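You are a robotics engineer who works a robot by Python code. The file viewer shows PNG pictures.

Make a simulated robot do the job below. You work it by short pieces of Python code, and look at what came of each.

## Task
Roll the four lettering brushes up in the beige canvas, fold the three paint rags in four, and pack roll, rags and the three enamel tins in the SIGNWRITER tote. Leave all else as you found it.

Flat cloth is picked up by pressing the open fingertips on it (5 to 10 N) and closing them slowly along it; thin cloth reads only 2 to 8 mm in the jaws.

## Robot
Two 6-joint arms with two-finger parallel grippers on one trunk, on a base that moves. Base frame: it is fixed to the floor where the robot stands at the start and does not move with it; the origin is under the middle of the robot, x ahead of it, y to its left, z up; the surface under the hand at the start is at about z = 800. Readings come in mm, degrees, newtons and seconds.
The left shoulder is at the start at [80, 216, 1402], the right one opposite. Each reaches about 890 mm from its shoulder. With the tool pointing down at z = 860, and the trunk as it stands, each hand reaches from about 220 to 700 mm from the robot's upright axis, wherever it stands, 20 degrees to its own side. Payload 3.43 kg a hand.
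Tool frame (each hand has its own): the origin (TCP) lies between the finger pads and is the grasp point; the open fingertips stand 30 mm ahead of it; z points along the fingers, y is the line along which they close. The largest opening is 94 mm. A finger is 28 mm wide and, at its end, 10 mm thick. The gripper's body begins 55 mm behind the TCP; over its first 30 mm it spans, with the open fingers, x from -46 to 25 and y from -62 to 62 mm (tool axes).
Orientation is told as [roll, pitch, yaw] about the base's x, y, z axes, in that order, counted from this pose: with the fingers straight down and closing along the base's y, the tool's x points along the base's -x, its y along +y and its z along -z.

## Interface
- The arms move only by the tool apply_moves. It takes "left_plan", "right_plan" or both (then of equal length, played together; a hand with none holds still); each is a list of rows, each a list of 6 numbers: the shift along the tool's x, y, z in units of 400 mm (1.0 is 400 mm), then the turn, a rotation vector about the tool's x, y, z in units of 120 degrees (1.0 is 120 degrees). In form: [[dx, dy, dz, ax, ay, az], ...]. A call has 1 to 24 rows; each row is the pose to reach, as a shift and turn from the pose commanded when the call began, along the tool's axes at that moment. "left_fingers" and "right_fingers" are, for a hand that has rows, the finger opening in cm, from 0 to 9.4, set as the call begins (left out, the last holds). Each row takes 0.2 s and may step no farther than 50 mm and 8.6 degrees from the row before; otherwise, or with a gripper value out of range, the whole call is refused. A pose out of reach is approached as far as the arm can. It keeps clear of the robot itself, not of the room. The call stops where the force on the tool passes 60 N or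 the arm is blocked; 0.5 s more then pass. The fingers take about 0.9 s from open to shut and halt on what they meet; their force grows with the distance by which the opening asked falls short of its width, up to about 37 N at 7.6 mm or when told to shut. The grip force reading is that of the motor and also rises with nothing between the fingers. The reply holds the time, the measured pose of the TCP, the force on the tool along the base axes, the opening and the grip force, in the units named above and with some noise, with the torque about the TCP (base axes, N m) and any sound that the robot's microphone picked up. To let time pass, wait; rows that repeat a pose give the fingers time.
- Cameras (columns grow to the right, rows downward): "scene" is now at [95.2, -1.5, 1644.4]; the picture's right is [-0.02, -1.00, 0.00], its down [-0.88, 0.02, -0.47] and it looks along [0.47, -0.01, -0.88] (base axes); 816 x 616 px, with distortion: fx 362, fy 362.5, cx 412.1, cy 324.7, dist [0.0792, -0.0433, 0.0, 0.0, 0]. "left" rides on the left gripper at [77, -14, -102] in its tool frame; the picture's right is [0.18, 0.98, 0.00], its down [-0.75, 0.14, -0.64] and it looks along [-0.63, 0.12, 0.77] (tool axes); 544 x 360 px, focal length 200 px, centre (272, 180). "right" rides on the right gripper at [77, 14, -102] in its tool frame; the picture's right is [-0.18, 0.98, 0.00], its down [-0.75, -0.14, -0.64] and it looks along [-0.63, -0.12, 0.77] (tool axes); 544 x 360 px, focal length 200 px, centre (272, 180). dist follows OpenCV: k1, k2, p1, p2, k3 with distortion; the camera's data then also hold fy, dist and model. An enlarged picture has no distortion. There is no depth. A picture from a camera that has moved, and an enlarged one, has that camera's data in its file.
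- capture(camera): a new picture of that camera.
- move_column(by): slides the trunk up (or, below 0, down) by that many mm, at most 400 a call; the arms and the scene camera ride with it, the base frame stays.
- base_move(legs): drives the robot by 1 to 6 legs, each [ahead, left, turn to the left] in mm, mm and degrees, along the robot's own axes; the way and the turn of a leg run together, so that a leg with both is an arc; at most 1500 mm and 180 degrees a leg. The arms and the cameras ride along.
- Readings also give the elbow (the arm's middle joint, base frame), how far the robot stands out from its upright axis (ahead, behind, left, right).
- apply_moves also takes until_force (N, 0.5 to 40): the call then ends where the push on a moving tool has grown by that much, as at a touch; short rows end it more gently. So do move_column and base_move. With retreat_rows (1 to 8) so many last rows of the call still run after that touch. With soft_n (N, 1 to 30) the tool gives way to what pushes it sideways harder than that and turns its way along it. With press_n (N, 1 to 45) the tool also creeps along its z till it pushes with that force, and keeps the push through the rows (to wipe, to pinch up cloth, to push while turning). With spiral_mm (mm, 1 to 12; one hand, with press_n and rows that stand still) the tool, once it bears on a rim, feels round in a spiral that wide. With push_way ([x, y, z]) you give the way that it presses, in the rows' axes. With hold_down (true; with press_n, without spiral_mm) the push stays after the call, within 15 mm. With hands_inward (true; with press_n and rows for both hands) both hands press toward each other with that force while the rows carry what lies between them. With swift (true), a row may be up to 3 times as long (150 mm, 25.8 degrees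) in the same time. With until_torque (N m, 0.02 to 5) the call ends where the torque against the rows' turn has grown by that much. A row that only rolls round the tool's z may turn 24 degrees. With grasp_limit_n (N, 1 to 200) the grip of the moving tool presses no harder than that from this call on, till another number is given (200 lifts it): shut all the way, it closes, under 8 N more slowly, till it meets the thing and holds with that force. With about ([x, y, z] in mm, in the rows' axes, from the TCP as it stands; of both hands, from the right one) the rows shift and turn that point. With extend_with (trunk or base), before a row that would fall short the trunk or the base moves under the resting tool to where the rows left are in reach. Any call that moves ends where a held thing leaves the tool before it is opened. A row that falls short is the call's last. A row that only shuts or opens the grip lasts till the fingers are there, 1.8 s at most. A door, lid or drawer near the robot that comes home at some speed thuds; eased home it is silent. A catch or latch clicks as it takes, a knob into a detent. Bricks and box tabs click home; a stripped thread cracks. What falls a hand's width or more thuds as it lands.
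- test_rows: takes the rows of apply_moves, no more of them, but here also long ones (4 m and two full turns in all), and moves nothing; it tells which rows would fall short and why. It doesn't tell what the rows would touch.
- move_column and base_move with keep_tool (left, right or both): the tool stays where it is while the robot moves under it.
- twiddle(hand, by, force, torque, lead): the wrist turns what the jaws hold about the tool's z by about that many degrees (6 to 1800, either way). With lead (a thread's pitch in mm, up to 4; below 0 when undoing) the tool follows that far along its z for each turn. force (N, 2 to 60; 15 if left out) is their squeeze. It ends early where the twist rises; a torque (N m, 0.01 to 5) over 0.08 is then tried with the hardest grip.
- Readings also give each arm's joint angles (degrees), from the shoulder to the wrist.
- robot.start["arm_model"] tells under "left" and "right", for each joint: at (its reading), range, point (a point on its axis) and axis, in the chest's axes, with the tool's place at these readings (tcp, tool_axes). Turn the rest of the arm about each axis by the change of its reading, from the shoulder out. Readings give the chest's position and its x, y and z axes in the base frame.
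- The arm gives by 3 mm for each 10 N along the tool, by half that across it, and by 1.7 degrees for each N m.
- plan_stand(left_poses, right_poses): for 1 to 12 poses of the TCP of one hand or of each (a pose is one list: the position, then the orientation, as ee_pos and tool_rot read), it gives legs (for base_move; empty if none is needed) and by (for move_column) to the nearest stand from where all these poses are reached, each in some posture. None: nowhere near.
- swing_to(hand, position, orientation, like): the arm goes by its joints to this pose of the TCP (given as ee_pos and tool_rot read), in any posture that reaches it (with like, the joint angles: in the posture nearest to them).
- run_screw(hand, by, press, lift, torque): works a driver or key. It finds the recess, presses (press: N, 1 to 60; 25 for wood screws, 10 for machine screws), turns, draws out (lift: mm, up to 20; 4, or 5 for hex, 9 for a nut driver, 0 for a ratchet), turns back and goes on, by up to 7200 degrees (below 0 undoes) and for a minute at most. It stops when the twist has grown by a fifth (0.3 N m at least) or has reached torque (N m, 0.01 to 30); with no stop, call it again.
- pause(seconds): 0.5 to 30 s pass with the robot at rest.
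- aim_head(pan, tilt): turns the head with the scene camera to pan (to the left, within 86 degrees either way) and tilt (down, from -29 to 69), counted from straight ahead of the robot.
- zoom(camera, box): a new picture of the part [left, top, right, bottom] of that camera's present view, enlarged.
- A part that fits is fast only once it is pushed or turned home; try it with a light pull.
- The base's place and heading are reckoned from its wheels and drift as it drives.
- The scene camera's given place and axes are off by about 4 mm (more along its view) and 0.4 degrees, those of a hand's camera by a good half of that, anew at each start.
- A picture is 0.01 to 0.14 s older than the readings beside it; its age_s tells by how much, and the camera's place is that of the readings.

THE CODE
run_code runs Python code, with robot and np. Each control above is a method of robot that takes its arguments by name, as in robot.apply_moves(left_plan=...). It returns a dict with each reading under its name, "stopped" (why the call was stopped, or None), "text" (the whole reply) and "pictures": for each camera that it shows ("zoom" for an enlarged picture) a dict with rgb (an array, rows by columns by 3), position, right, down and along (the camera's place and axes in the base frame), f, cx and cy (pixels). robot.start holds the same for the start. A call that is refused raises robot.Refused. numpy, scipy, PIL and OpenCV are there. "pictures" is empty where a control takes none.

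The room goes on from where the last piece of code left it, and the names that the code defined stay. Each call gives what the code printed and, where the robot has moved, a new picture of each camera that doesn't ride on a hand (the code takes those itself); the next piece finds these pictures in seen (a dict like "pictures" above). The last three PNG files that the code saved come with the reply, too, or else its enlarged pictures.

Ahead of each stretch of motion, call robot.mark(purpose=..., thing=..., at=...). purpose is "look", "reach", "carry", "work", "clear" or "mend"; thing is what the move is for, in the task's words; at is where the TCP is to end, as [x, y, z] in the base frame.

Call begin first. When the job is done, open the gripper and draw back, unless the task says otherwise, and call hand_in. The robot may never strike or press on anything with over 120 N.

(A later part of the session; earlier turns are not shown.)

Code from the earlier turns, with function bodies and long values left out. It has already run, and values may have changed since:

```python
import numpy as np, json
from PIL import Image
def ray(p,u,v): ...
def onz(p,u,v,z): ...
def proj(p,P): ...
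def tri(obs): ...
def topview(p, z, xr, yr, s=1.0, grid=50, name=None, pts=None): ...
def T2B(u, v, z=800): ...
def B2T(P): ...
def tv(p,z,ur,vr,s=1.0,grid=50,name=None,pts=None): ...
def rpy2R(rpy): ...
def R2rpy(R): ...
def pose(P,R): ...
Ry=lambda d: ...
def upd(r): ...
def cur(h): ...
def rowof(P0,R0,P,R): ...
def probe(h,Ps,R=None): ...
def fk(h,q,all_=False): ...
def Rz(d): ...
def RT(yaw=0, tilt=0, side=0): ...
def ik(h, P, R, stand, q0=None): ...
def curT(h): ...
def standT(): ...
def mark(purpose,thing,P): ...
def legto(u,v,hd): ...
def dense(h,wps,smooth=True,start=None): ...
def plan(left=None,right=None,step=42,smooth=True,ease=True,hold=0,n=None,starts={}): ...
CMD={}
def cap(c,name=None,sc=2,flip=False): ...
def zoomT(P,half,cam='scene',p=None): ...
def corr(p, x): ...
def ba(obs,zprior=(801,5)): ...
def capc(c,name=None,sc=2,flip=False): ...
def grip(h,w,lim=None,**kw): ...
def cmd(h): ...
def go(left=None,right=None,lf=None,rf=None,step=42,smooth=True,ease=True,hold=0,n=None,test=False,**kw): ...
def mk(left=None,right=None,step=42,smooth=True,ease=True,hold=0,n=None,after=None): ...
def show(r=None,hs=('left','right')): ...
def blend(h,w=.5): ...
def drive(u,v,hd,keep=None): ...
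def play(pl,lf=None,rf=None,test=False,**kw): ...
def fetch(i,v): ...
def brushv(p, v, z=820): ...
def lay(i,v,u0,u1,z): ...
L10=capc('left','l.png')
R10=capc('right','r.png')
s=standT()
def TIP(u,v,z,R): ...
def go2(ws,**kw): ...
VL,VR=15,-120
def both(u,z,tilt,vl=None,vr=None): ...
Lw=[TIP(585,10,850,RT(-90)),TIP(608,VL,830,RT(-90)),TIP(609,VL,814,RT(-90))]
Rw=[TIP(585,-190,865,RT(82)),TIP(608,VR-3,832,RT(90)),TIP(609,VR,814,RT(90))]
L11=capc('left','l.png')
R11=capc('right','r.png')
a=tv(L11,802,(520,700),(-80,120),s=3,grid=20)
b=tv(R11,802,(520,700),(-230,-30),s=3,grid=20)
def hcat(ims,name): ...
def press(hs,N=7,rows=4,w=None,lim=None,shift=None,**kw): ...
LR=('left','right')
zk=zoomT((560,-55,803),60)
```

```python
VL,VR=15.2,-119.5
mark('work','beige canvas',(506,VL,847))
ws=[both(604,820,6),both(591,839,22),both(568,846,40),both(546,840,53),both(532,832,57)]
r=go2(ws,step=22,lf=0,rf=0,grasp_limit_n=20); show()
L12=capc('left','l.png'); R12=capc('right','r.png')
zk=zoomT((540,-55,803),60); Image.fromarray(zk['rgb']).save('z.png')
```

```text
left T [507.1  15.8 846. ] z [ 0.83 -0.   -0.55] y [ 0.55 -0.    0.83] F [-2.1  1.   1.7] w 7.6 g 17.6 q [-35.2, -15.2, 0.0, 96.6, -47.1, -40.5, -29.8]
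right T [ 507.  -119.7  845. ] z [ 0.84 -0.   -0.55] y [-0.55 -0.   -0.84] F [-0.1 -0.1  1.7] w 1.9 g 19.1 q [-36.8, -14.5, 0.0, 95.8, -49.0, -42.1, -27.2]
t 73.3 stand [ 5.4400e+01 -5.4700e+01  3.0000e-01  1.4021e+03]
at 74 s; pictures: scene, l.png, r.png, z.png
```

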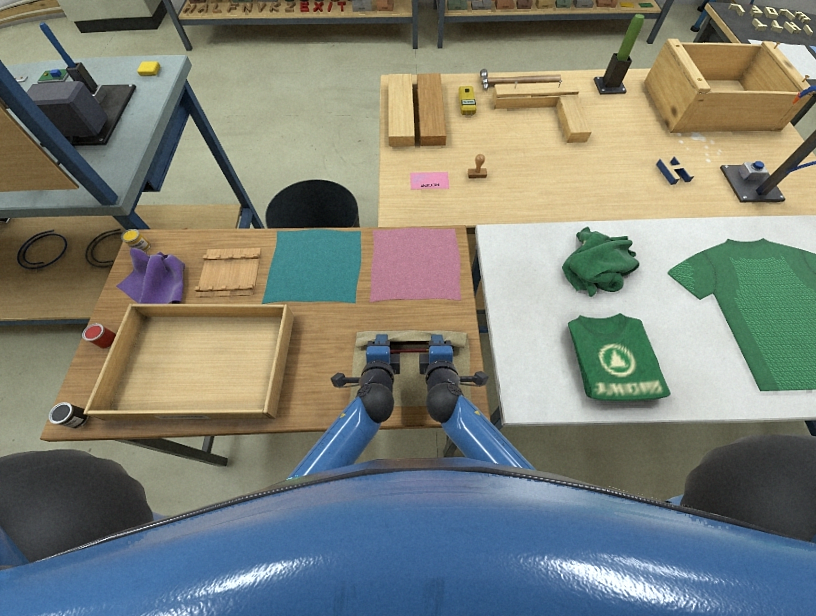

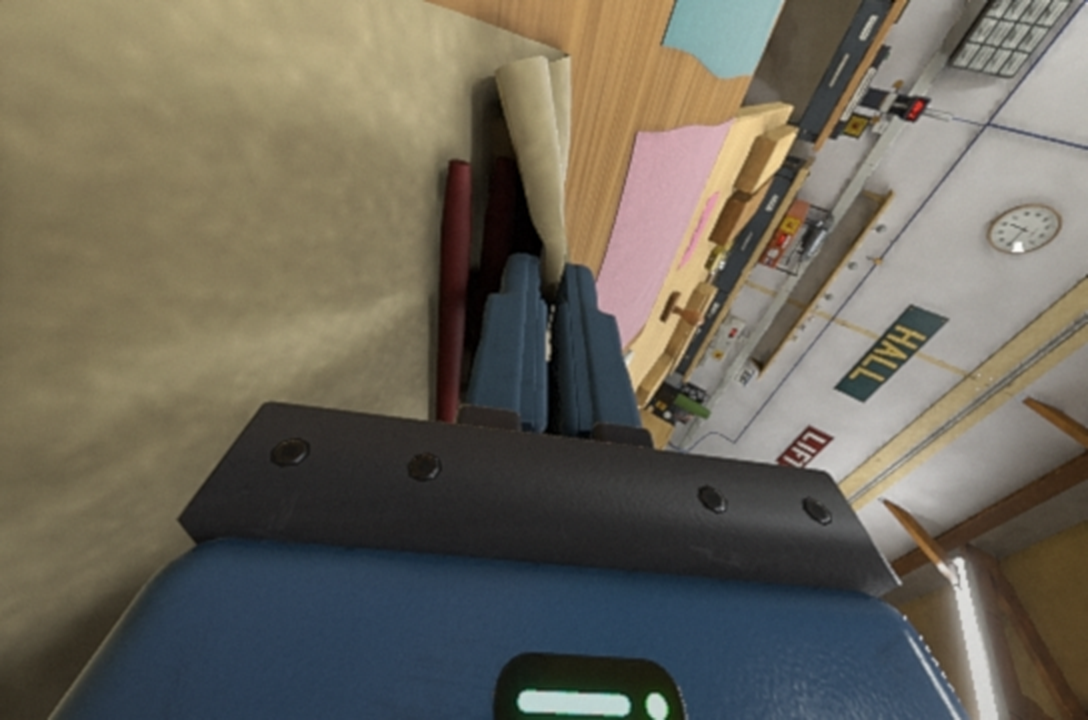

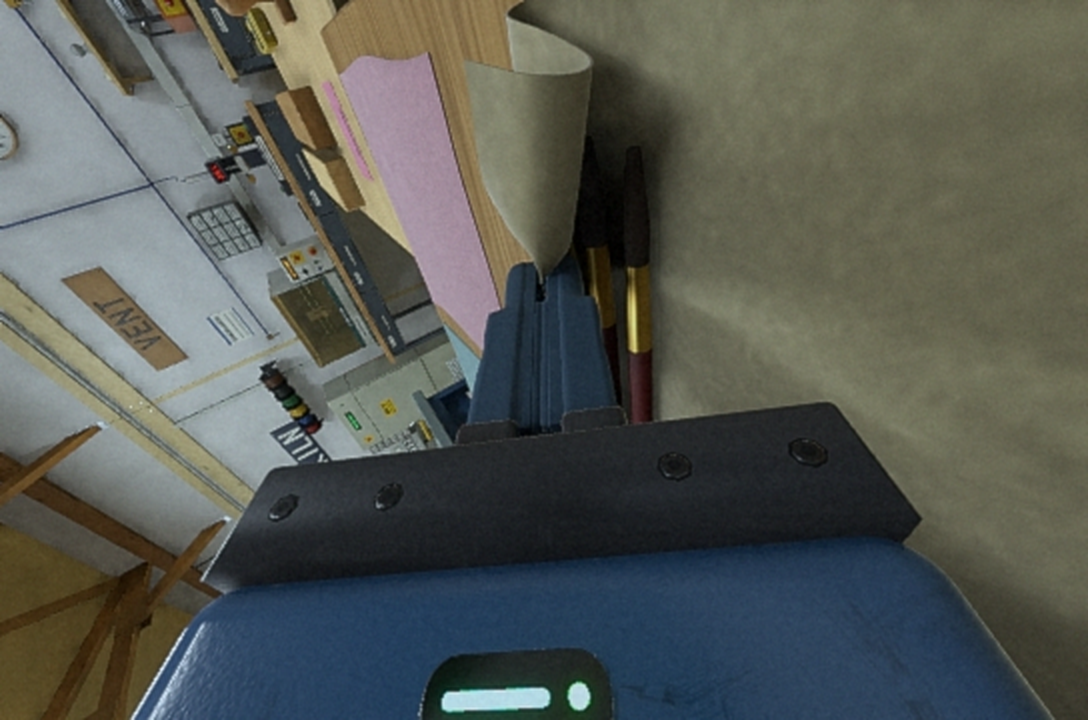

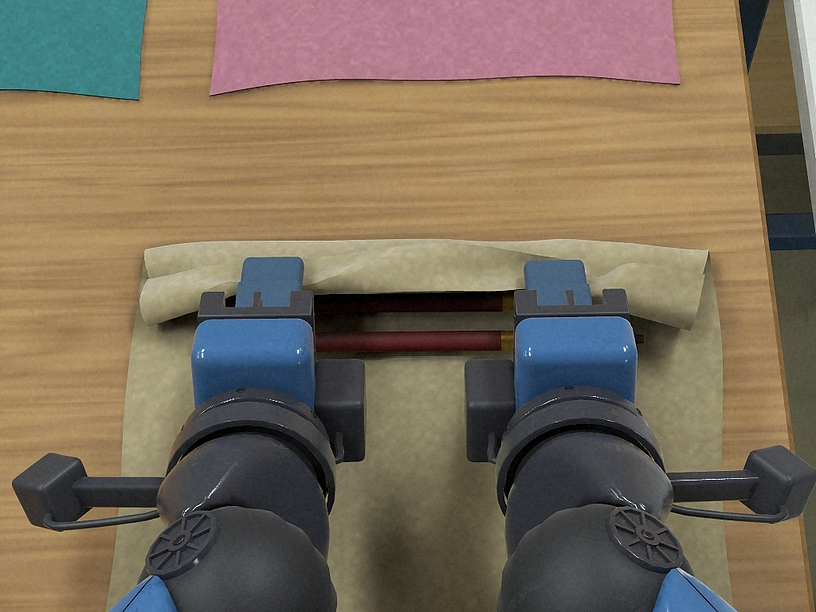

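```python
mark('work','beige canvas',(492,VL,846))
r=go2([both(516,830,57)],step=6)
mark('clear','beige canvas',(470,VR,875))
r=go(None,[TIP(516,VR,834,RT(90,57))],rf=18,n=1,hold=2)
r=go(None,[TIP(490,VR,846,RT(90,52))],step=9); show()
L12=capc('left','l.png'); R12=capc('right','r.png')
zk=zoomT((530,-55,803),60); Image.fromarray(zk['rgb']).save('z.png')
```

```text
left T [491.5  15.4 845.9] z [ 0.84  0.   -0.55] y [ 0.55 -0.    0.84] F [-2.  -0.   1.2] w 7.6 g 18.3 q [-37.8, -17.0, 0.0, 97.9, -49.8, -42.2, -26.0]
right T [ 465.8 -119.7  864.5] z [ 0.79  0.   -0.61] y [-0.61 -0.   -0.79] F [-0.9  0.6  0.3] w 18.0 g 0.1 q [-41.4, -19.6, 0.0, 105.7, -42.5, -50.7, -31.7]
t 76.7 stand [ 5.4400e+01 -5.4700e+01  3.0000e-01  1.4021e+03]
at 77 s; pictures: scene, l.png, r.png, z.png
```

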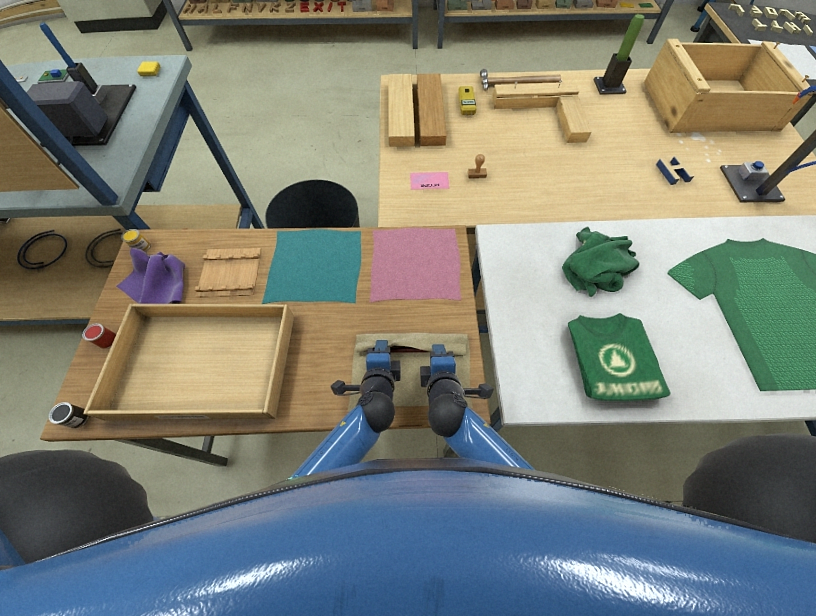

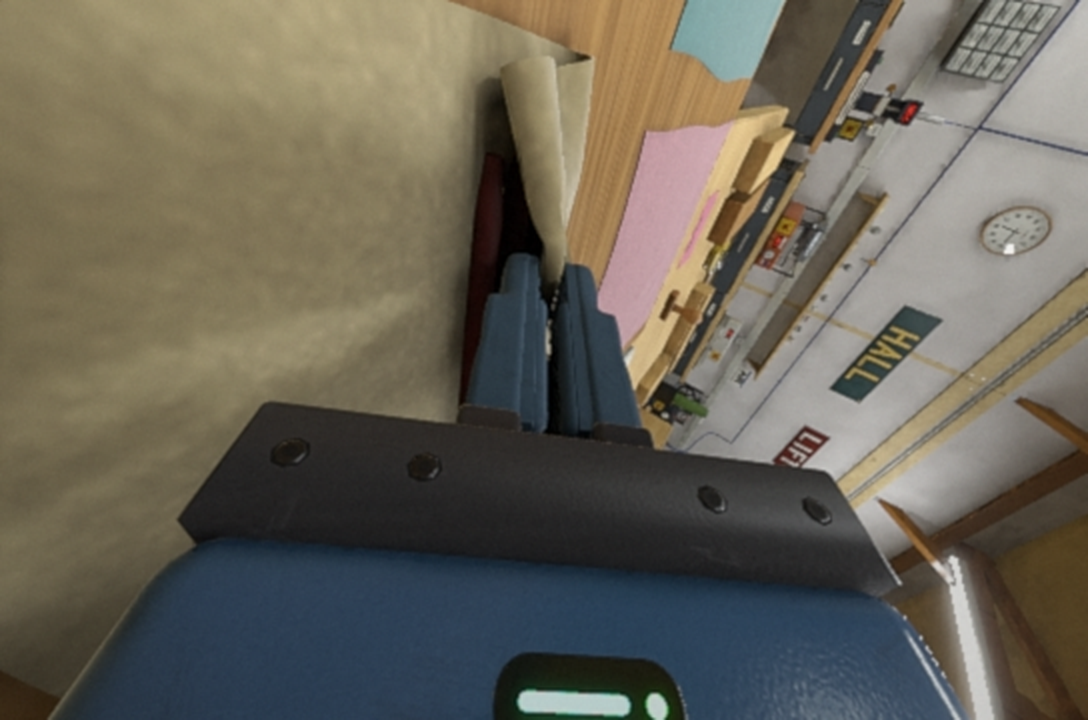

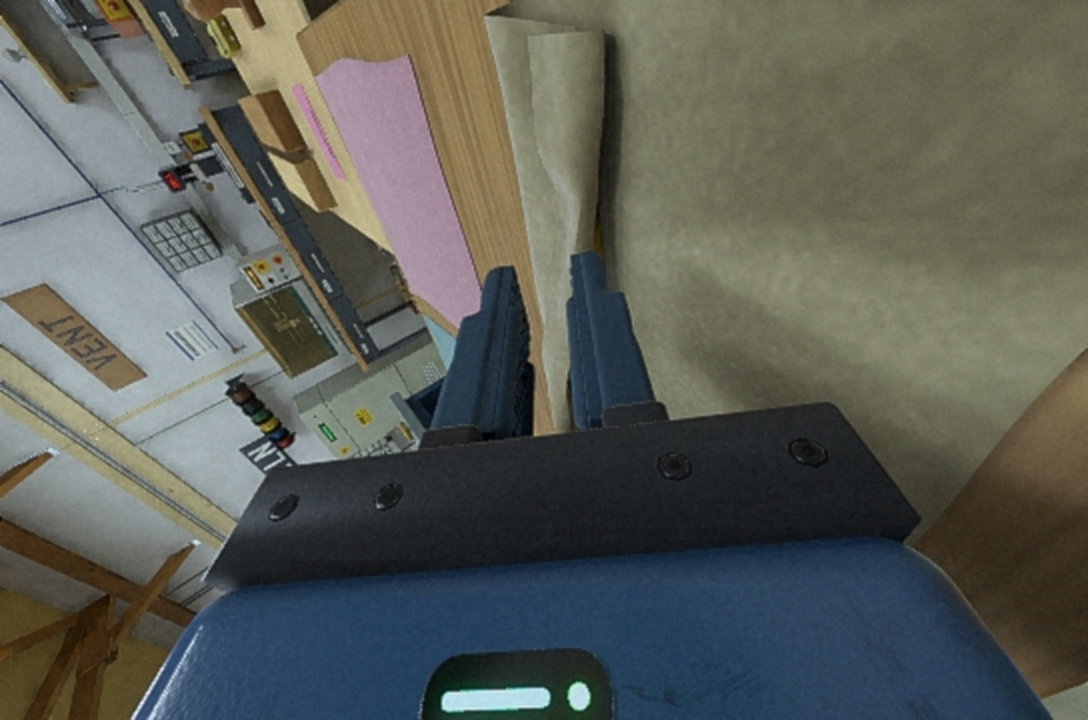

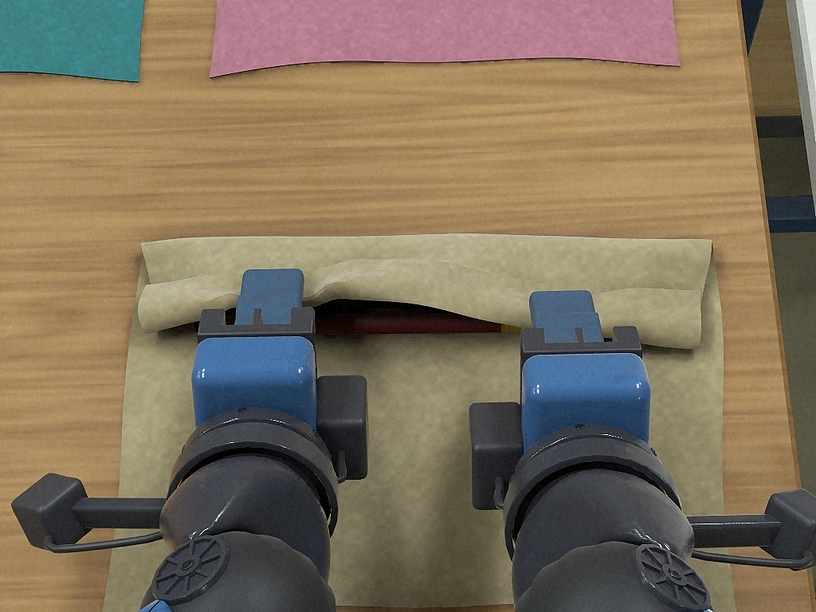

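```python
mark('clear','beige canvas',(470,VL,875))
r=go([TIP(510,VL,832,RT(-90,57))],n=1)
r=go([TIP(510,VL,835,RT(-90,57))],lf=18,n=1,hold=2)
r=go([TIP(486,VL,847,RT(-90,52)),TIP(486,VL,862,RT(-90,42))],[TIP(488,VR,853,RT(90,48)),TIP(486,VR,862,RT(90,42))],step=16)
VL,VR=13,-117
mark('reach','beige canvas',(526,VL,835))
r=go2([both(510,862,18),both(526,845,0)],lf=84,rf=84); show()
L12=capc('left','l.png'); R12=capc('right','r.png')
zk=zoomT((530,-55,803),60); Image.fromarray(zk['rgb']).save('z.png')
```

```text
left T [525.9  13.6 874.7] z [ 0.  0. -1.] y [ 1. -0.  0.] F [-0.4  0.4  0.8] w 83.8 g 0.0 q [-20.5, 10.4, 0.0, 91.1, 0.0, -101.5, -69.9]
right T [ 525.3 -117.3  875.5] z [ 0. -0. -1.] y [-1.  0. -0.] F [-0.6 -0.6 -0.2] w 84.0 g 0.1 q [-21.3, 10.6, 0.0, 91.0, -0.1, -101.6, -68.3]
t 81.6 stand [ 5.4400e+01 -5.4700e+01  3.0000e-01  1.4021e+03]
at 82 s; pictures: scene, l.png, r.png, z.png
```

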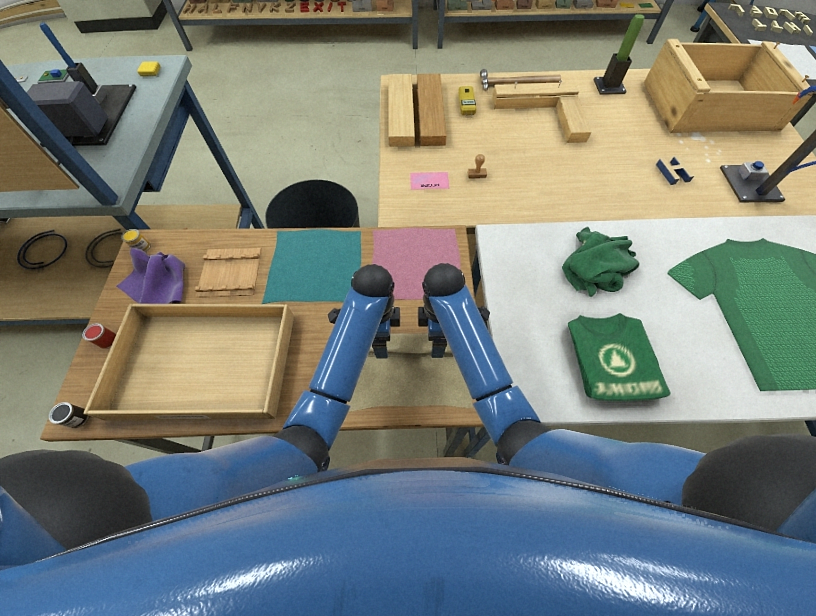

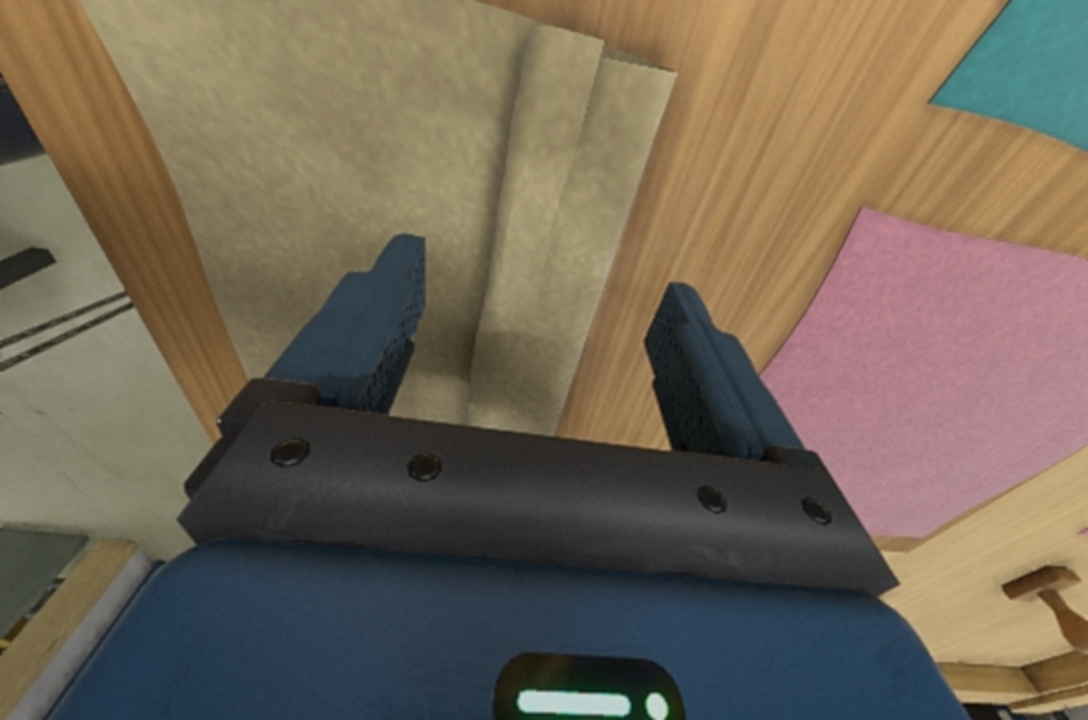

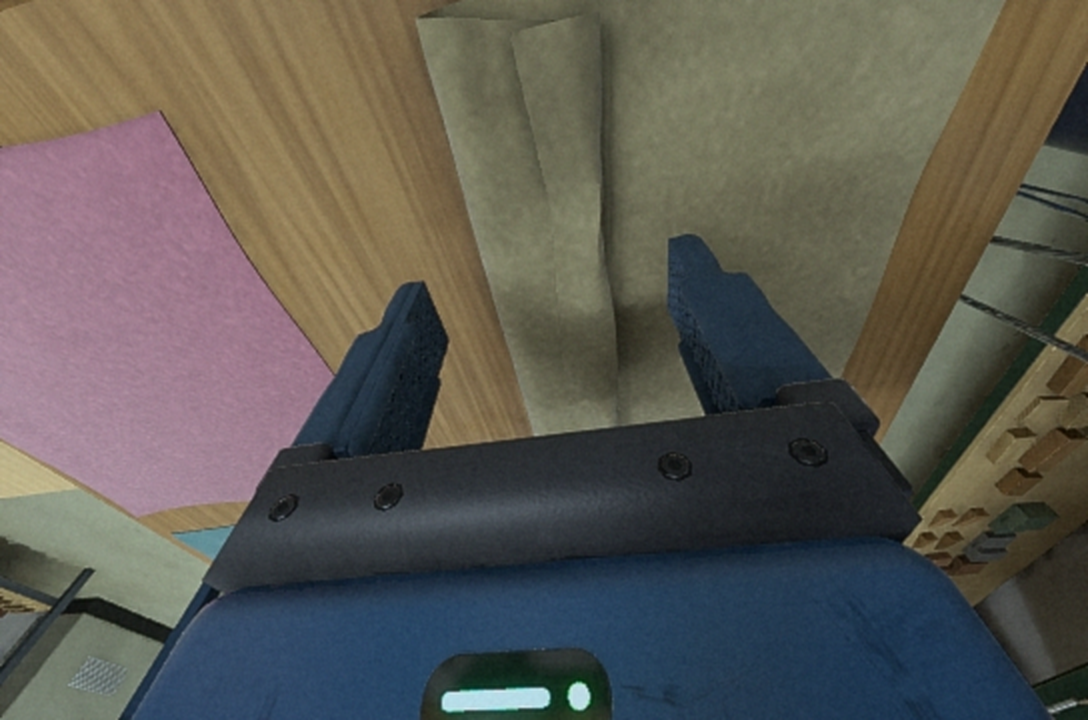

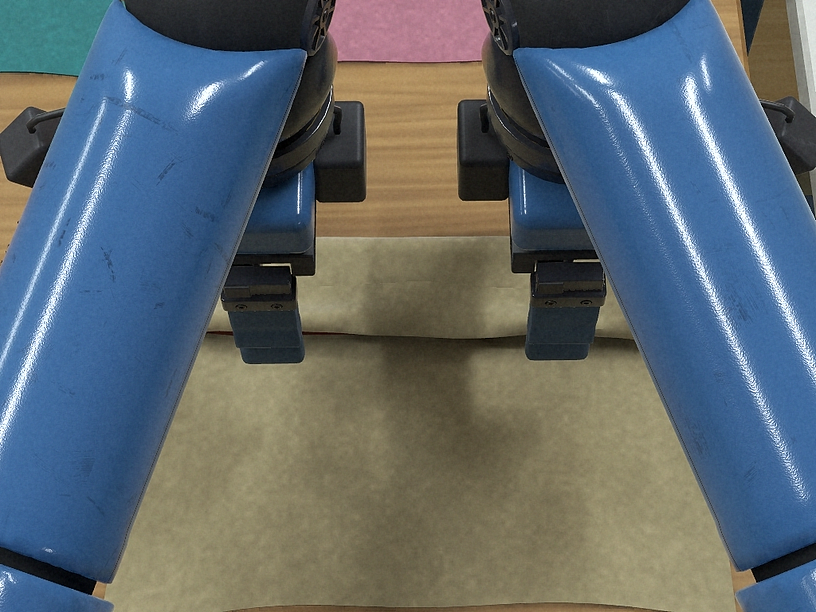

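```python
def look(z=812,ur=(400,620),full=False):
    global Lp,Rp
    Lp=capc('left','l.png' if full else None); Rp=capc('right','r.png' if full else None)
    if not full:
        a=Image.fromarray(Lp['rgb']); b=Image.fromarray(Rp['rgb']); hcat([a.resize((816,540),Image.LANCZOS),b.resize((816,540),Image.LANCZOS)],'lr.png')
    hcat([tv(Lp,z,ur,(-60,130),s=3,grid=20),tv(Rp,z,ur,(-240,-50),s=3,grid=20)],'t.png')
look(814,(440,620))
```

```text
at 82 s; pictures: lr.png, t.png
```

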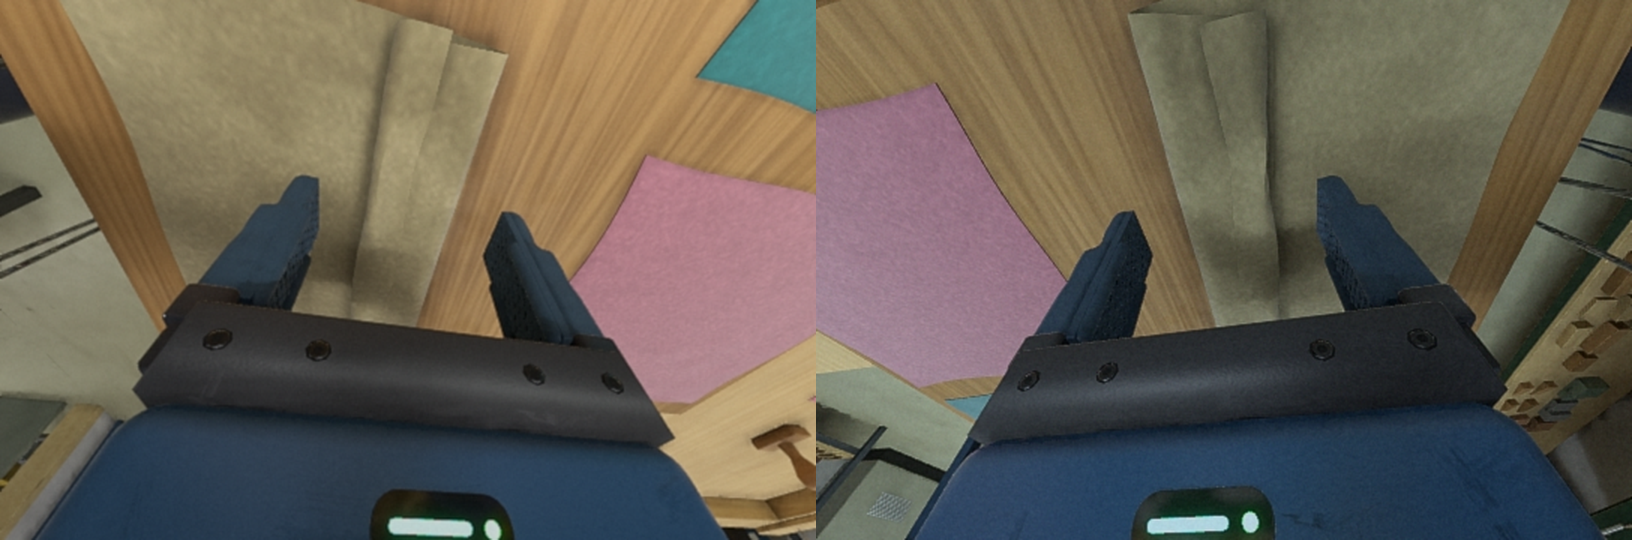

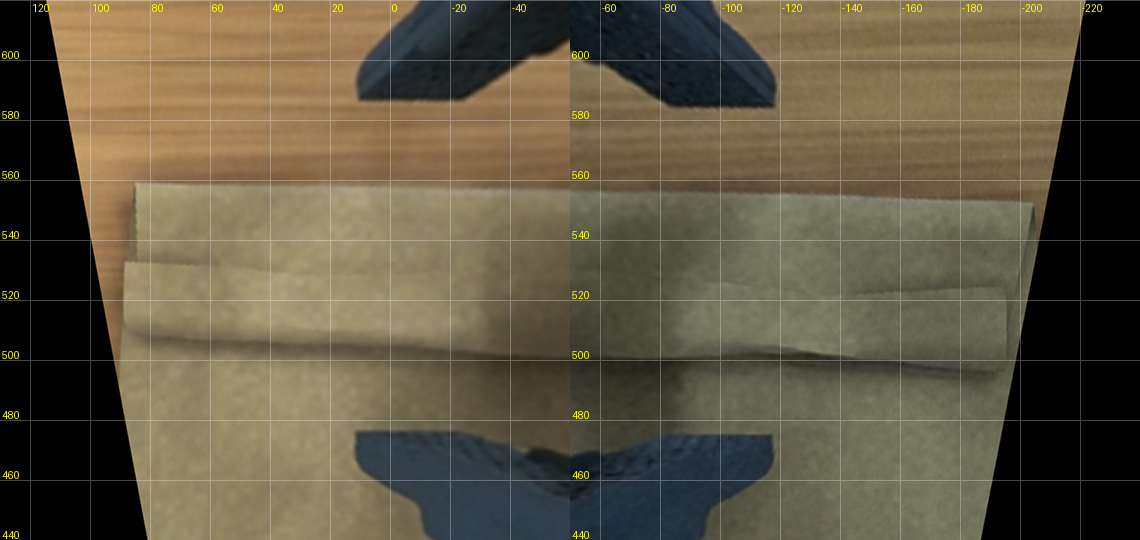

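```python
mark('work','canvas roll',(528,VL,834))
r=go2([both(528,820,0),both(528,804.5,0)],step=14); show()
r=upd(robot.apply_moves(left_plan=[[0]*6]*2,right_plan=[[0]*6]*2,left_fingers=2.0,right_fingers=2.0,grasp_limit_n=12)); show()
look(814,(440,620))
zk=zoomT((530,-55,803),60); Image.fromarray(zk['rgb']).save('z.png')
```

```text
left T [528.2  13.4 834. ] z [ 0.  0. -1.] y [ 1. -0.  0.] F [-0.3  0.7  1.9] w 83.8 g 0.2 q [-20.5, 10.5, 0.0, 83.7, 0.0, -94.2, -69.9]
right T [ 528.8 -117.3  833.9] z [-0. -0. -1.] y [-1.  0.  0.] F [-0.1 -0.4 -0.9] w 84.0 g 0.1 q [-21.2, 10.9, 0.0, 83.2, -0.1, -94.2, -68.5]
t 82.6 stand [ 5.4400e+01 -5.4700e+01  3.0000e-01  1.4021e+03]
left T [528.3  13.6 834. ] z [-0. -0. -1.] y [ 1. -0. -0.] F [0.3 1.4 1.2] w 42.8 g 10.5 q [-20.4, 10.6, 0.0, 83.6, 0.1, -94.3, -69.9]
right T [ 528.9 -117.   834. ] z [-0. -0. -1.] y [-1.  0.  0.] F [ 0.3 -1.7 -0.5] w 43.0 g 10.5 q [-21.2, 11.0, 0.0, 83.0, -0.1, -94.2, -68.6]
t 86.4 stand [ 5.4400e+01 -5.4700e+01  3.0000e-01  1.4021e+03]
at 86 s; pictures: scene, lr.png, t.png, z.png
```

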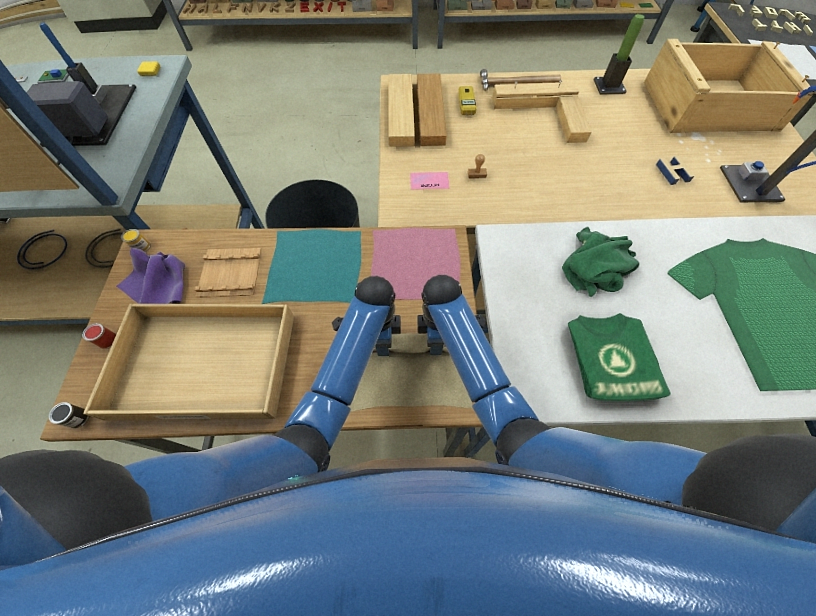

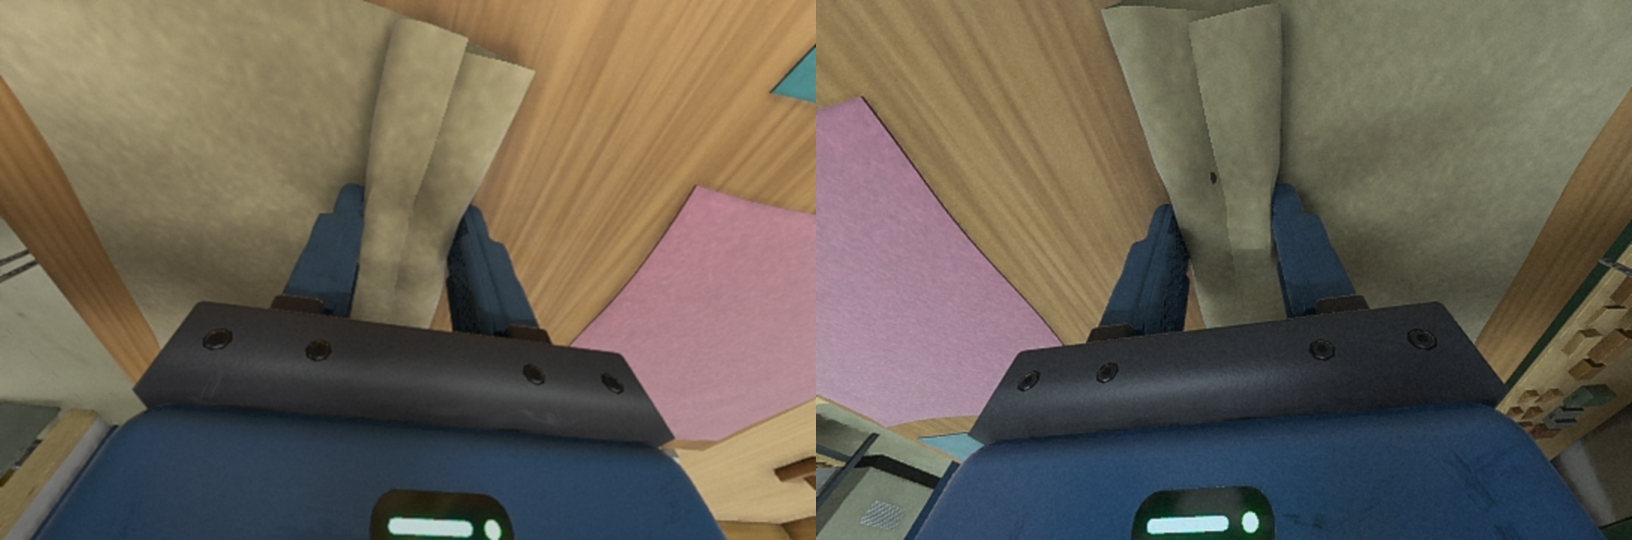

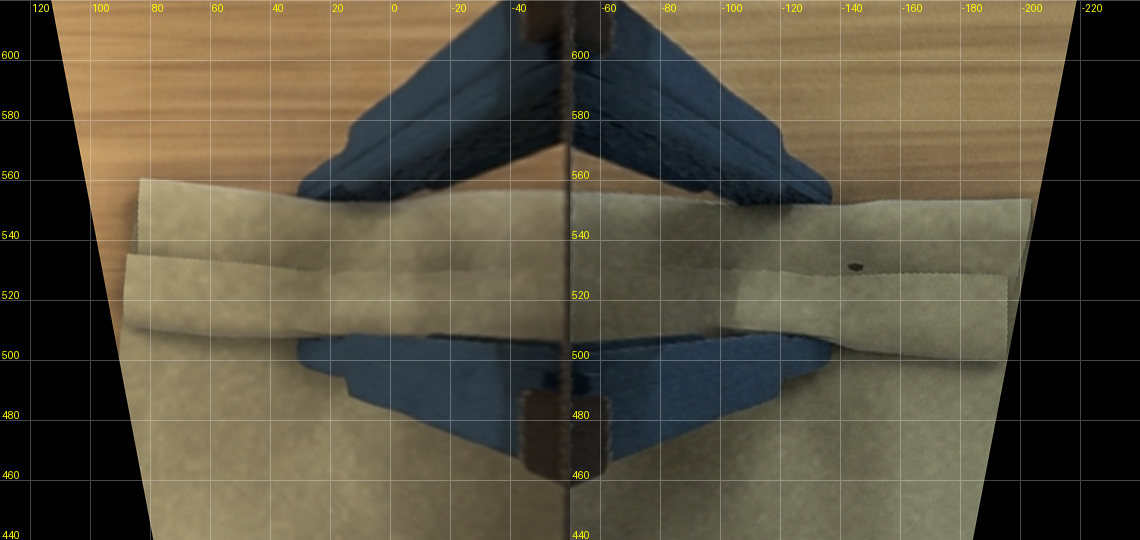

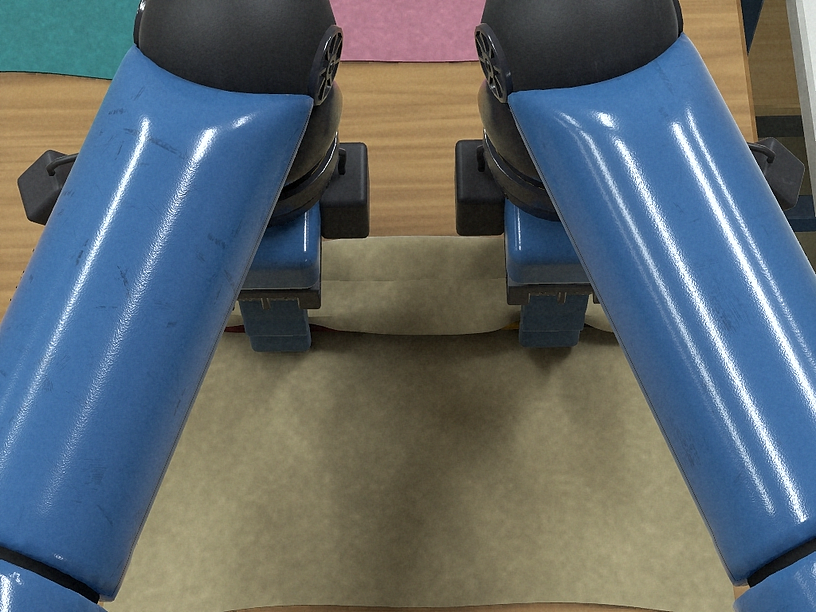

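```python
mark('work','canvas roll',(587,VL,847))
r=go2([both(528,805.5,0)],lf=84,rf=84,n=1,hold=1)
r=go2([both(528,826,0),both(556,834,0),both(585,829,0),both(587,821,0)],step=16)
r=press(LR,4,3); show()
look(814,(440,620))
```

```text
left T [586.3  13.2 849.6] z [ 0.01 -0.   -1.  ] y [1.   0.01 0.01] F [ 0.4 -0.6  1.3] w 83.8 g 0.0 q [-18.1, 19.7, 0.0, 73.6, 0.0, -93.0, -71.7]
right T [ 586.6 -116.4  844.9] z [-0. -0. -1.] y [-1. -0.  0.] F [-1.3  0.2 -0.5] w 84.0 g 0.1 q [-18.7, 20.3, 0.0, 71.8, -0.1, -92.3, -71.2]
t 90.2 stand [ 5.4400e+01 -5.4700e+01  3.0000e-01  1.4021e+03]
at 90 s; pictures: scene, lr.png, t.png
```

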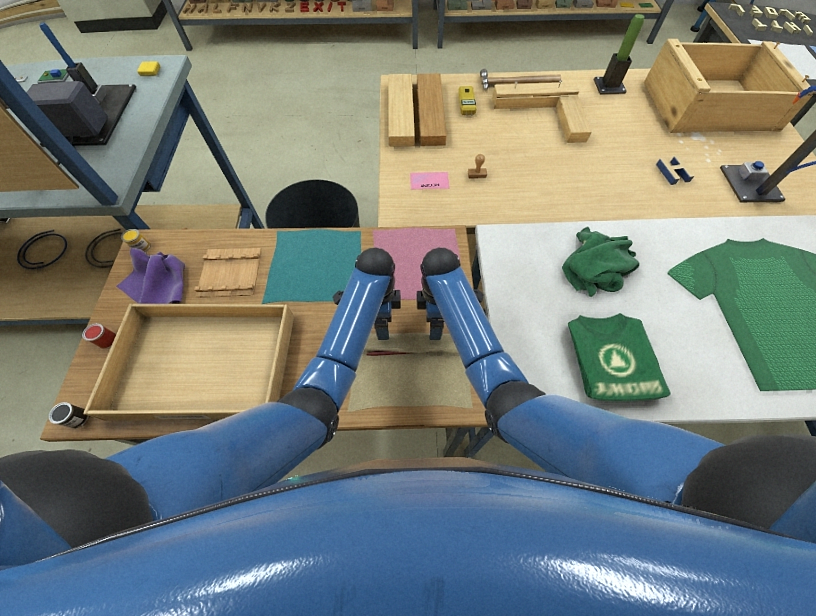

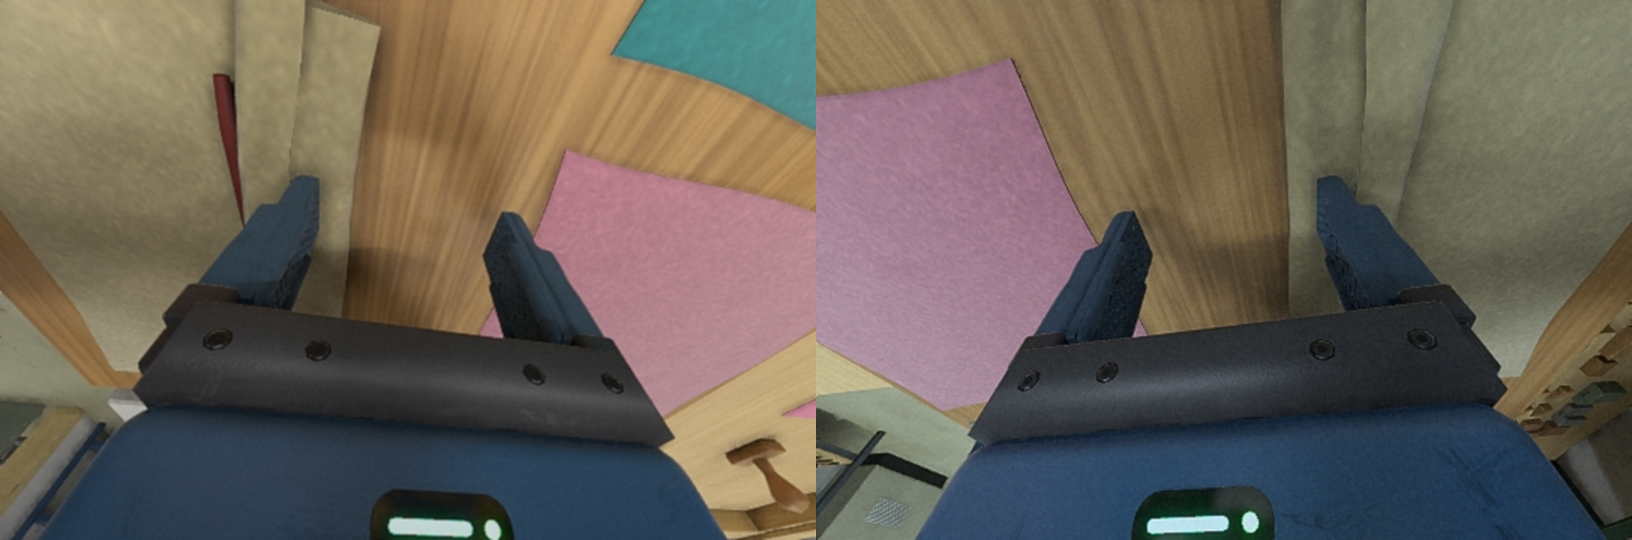

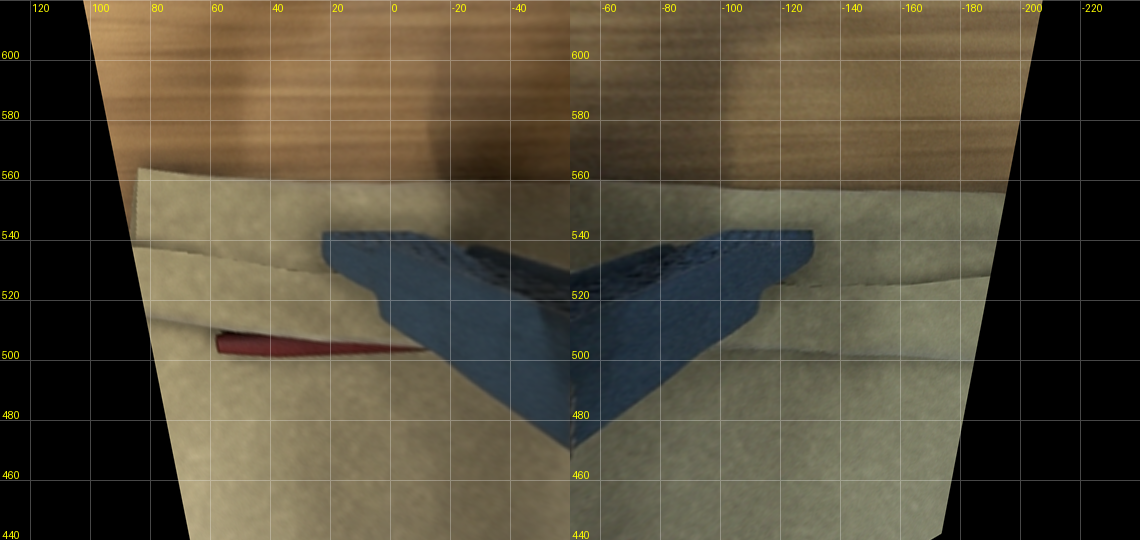

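```python
mark('work','canvas roll',(541,VL,844))
r=go([TIP(586,VL,814.8,RT(-90)),TIP(541,VL,814,RT(-90))],[TIP(586,VR,814,RT(90)),TIP(541,VR,813.3,RT(90))],step=7,smooth=False,ease=False); show()
look(814,(420,600))
zk=zoomT((510,-55,803),60); Image.fromarray(zk['rgb']).save('z.png')
```

```text
left T [540.9  12.5 844.6] z [-0. -0. -1.] y [ 1. -0. -0.] F [-1.9  1.   1.1] w 83.8 g 0.1 q [-19.9, 12.7, 0.0, 82.7, 0.1, -95.5, -70.4]
right T [ 540.7 -116.8  844.1] z [-0.    0.01 -1.  ] y [-1. -0.  0.] F [-0.6 -0.3 -0.2] w 84.0 g 0.0 q [-20.4, 12.7, 0.0, 82.5, 0.4, -95.2, -69.5]
t 92.2 stand [ 5.4400e+01 -5.4700e+01  3.0000e-01  1.4021e+03]
at 93 s; pictures: scene, lr.png, t.png, z.png
```

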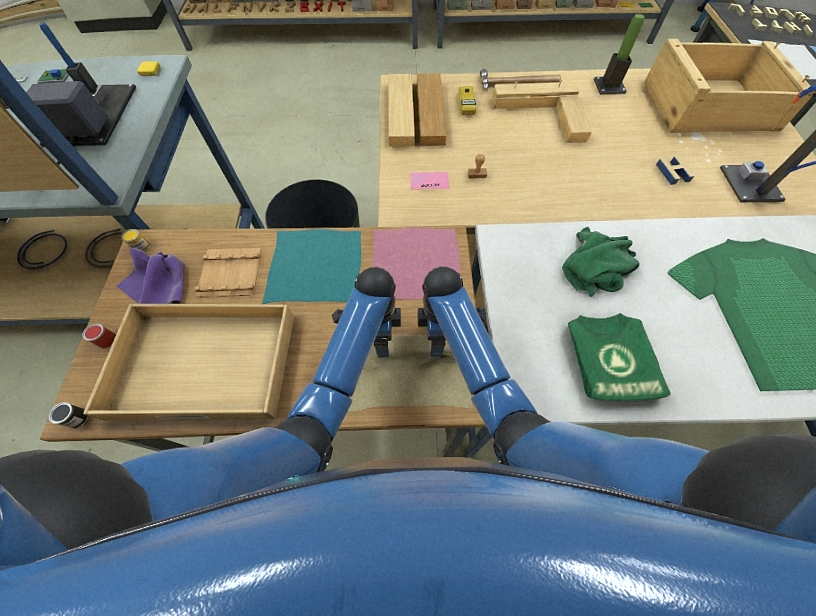

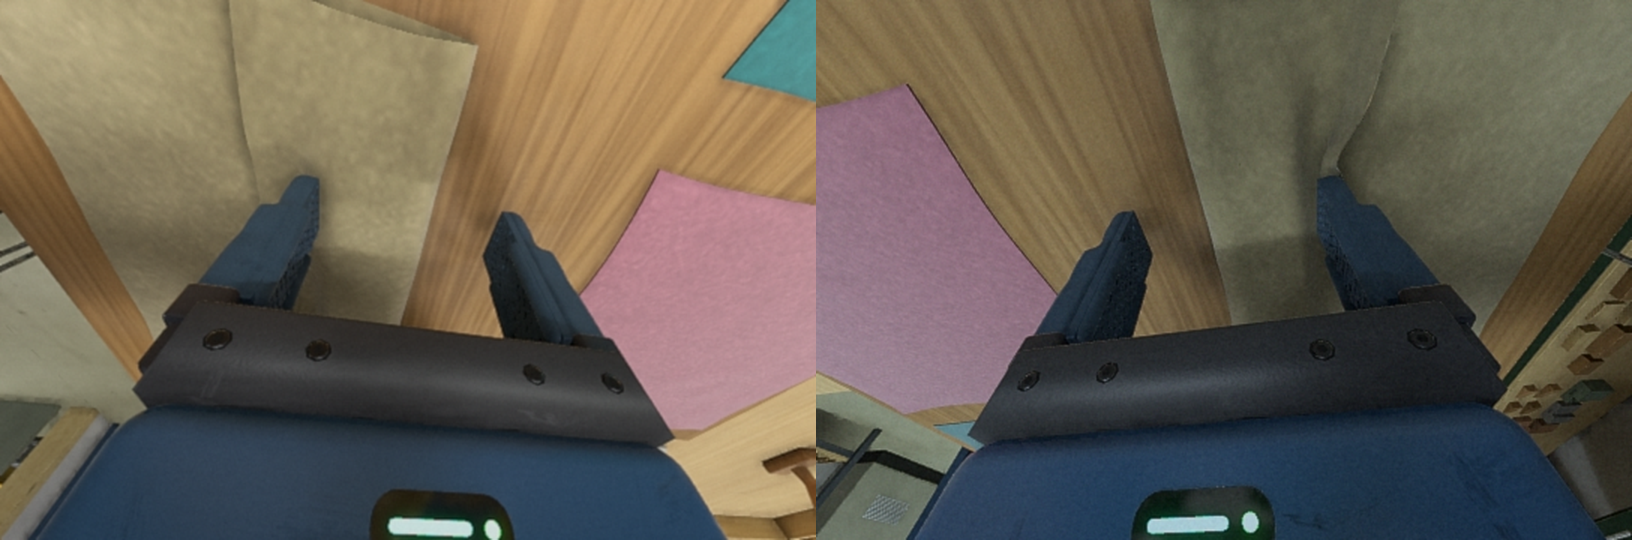

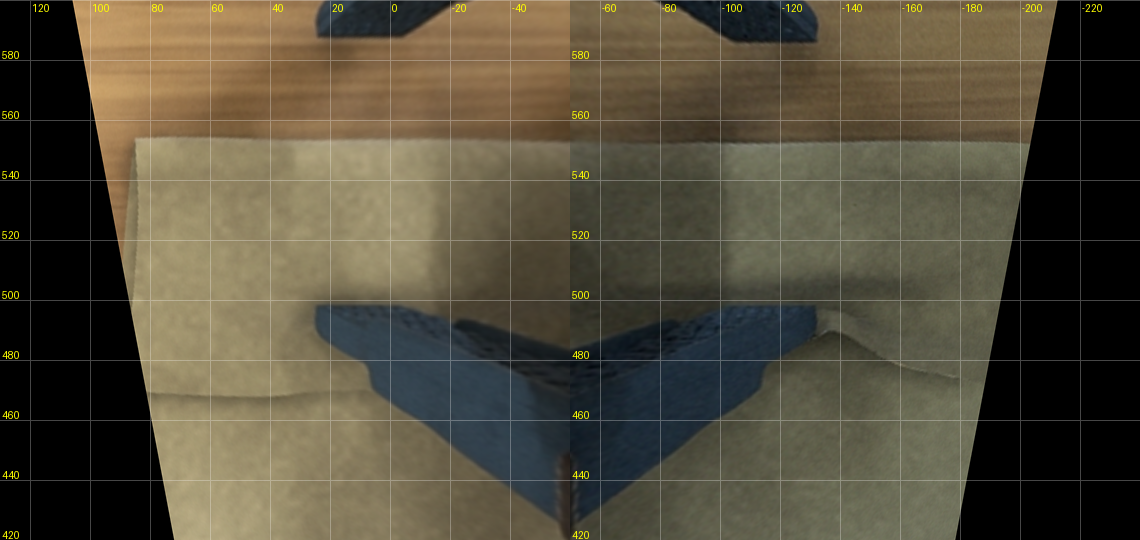

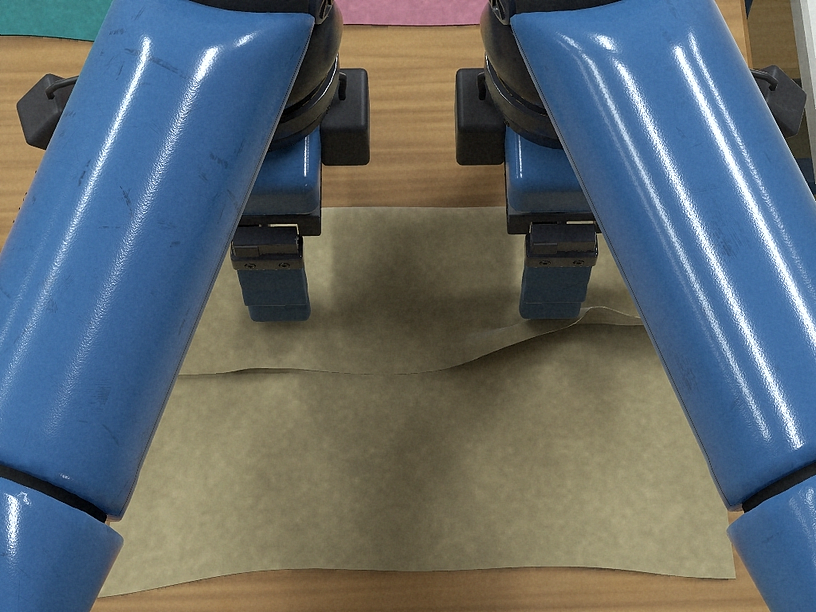

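```python
mark('work','canvas roll',(510,VL,834))
r=go2([both(515,813,0),both(510,811,0)],lf=94,rf=94,step=8,ease=False); show()
look(808,(420,600))
zk=zoomT((510,-55,803),60); Image.fromarray(zk['rgb']).save('z.png')
```

```text
left T [510.3  13.  840.7] z [-0.    0.01 -1.  ] y [ 1. -0. -0.] F [-0.4 -1.5  1.4] w 93.8 g 0.1 q [-21.6, 8.1, 0.0, 88.1, -0.3, -96.5, -68.8]
right T [ 509.8 -117.2  840.3] z [ 0. -0. -1.] y [-1. -0.  0.] F [-0.4 -1.7 -1.2] w 94.0 g 0.1 q [-22.2, 8.1, 0.0, 88.0, -0.1, -96.1, -67.8]
t 93.7 stand [ 5.4400e+01 -5.4700e+01  3.0000e-01  1.4021e+03]
at 94 s; pictures: scene, lr.png, t.png, z.png
```

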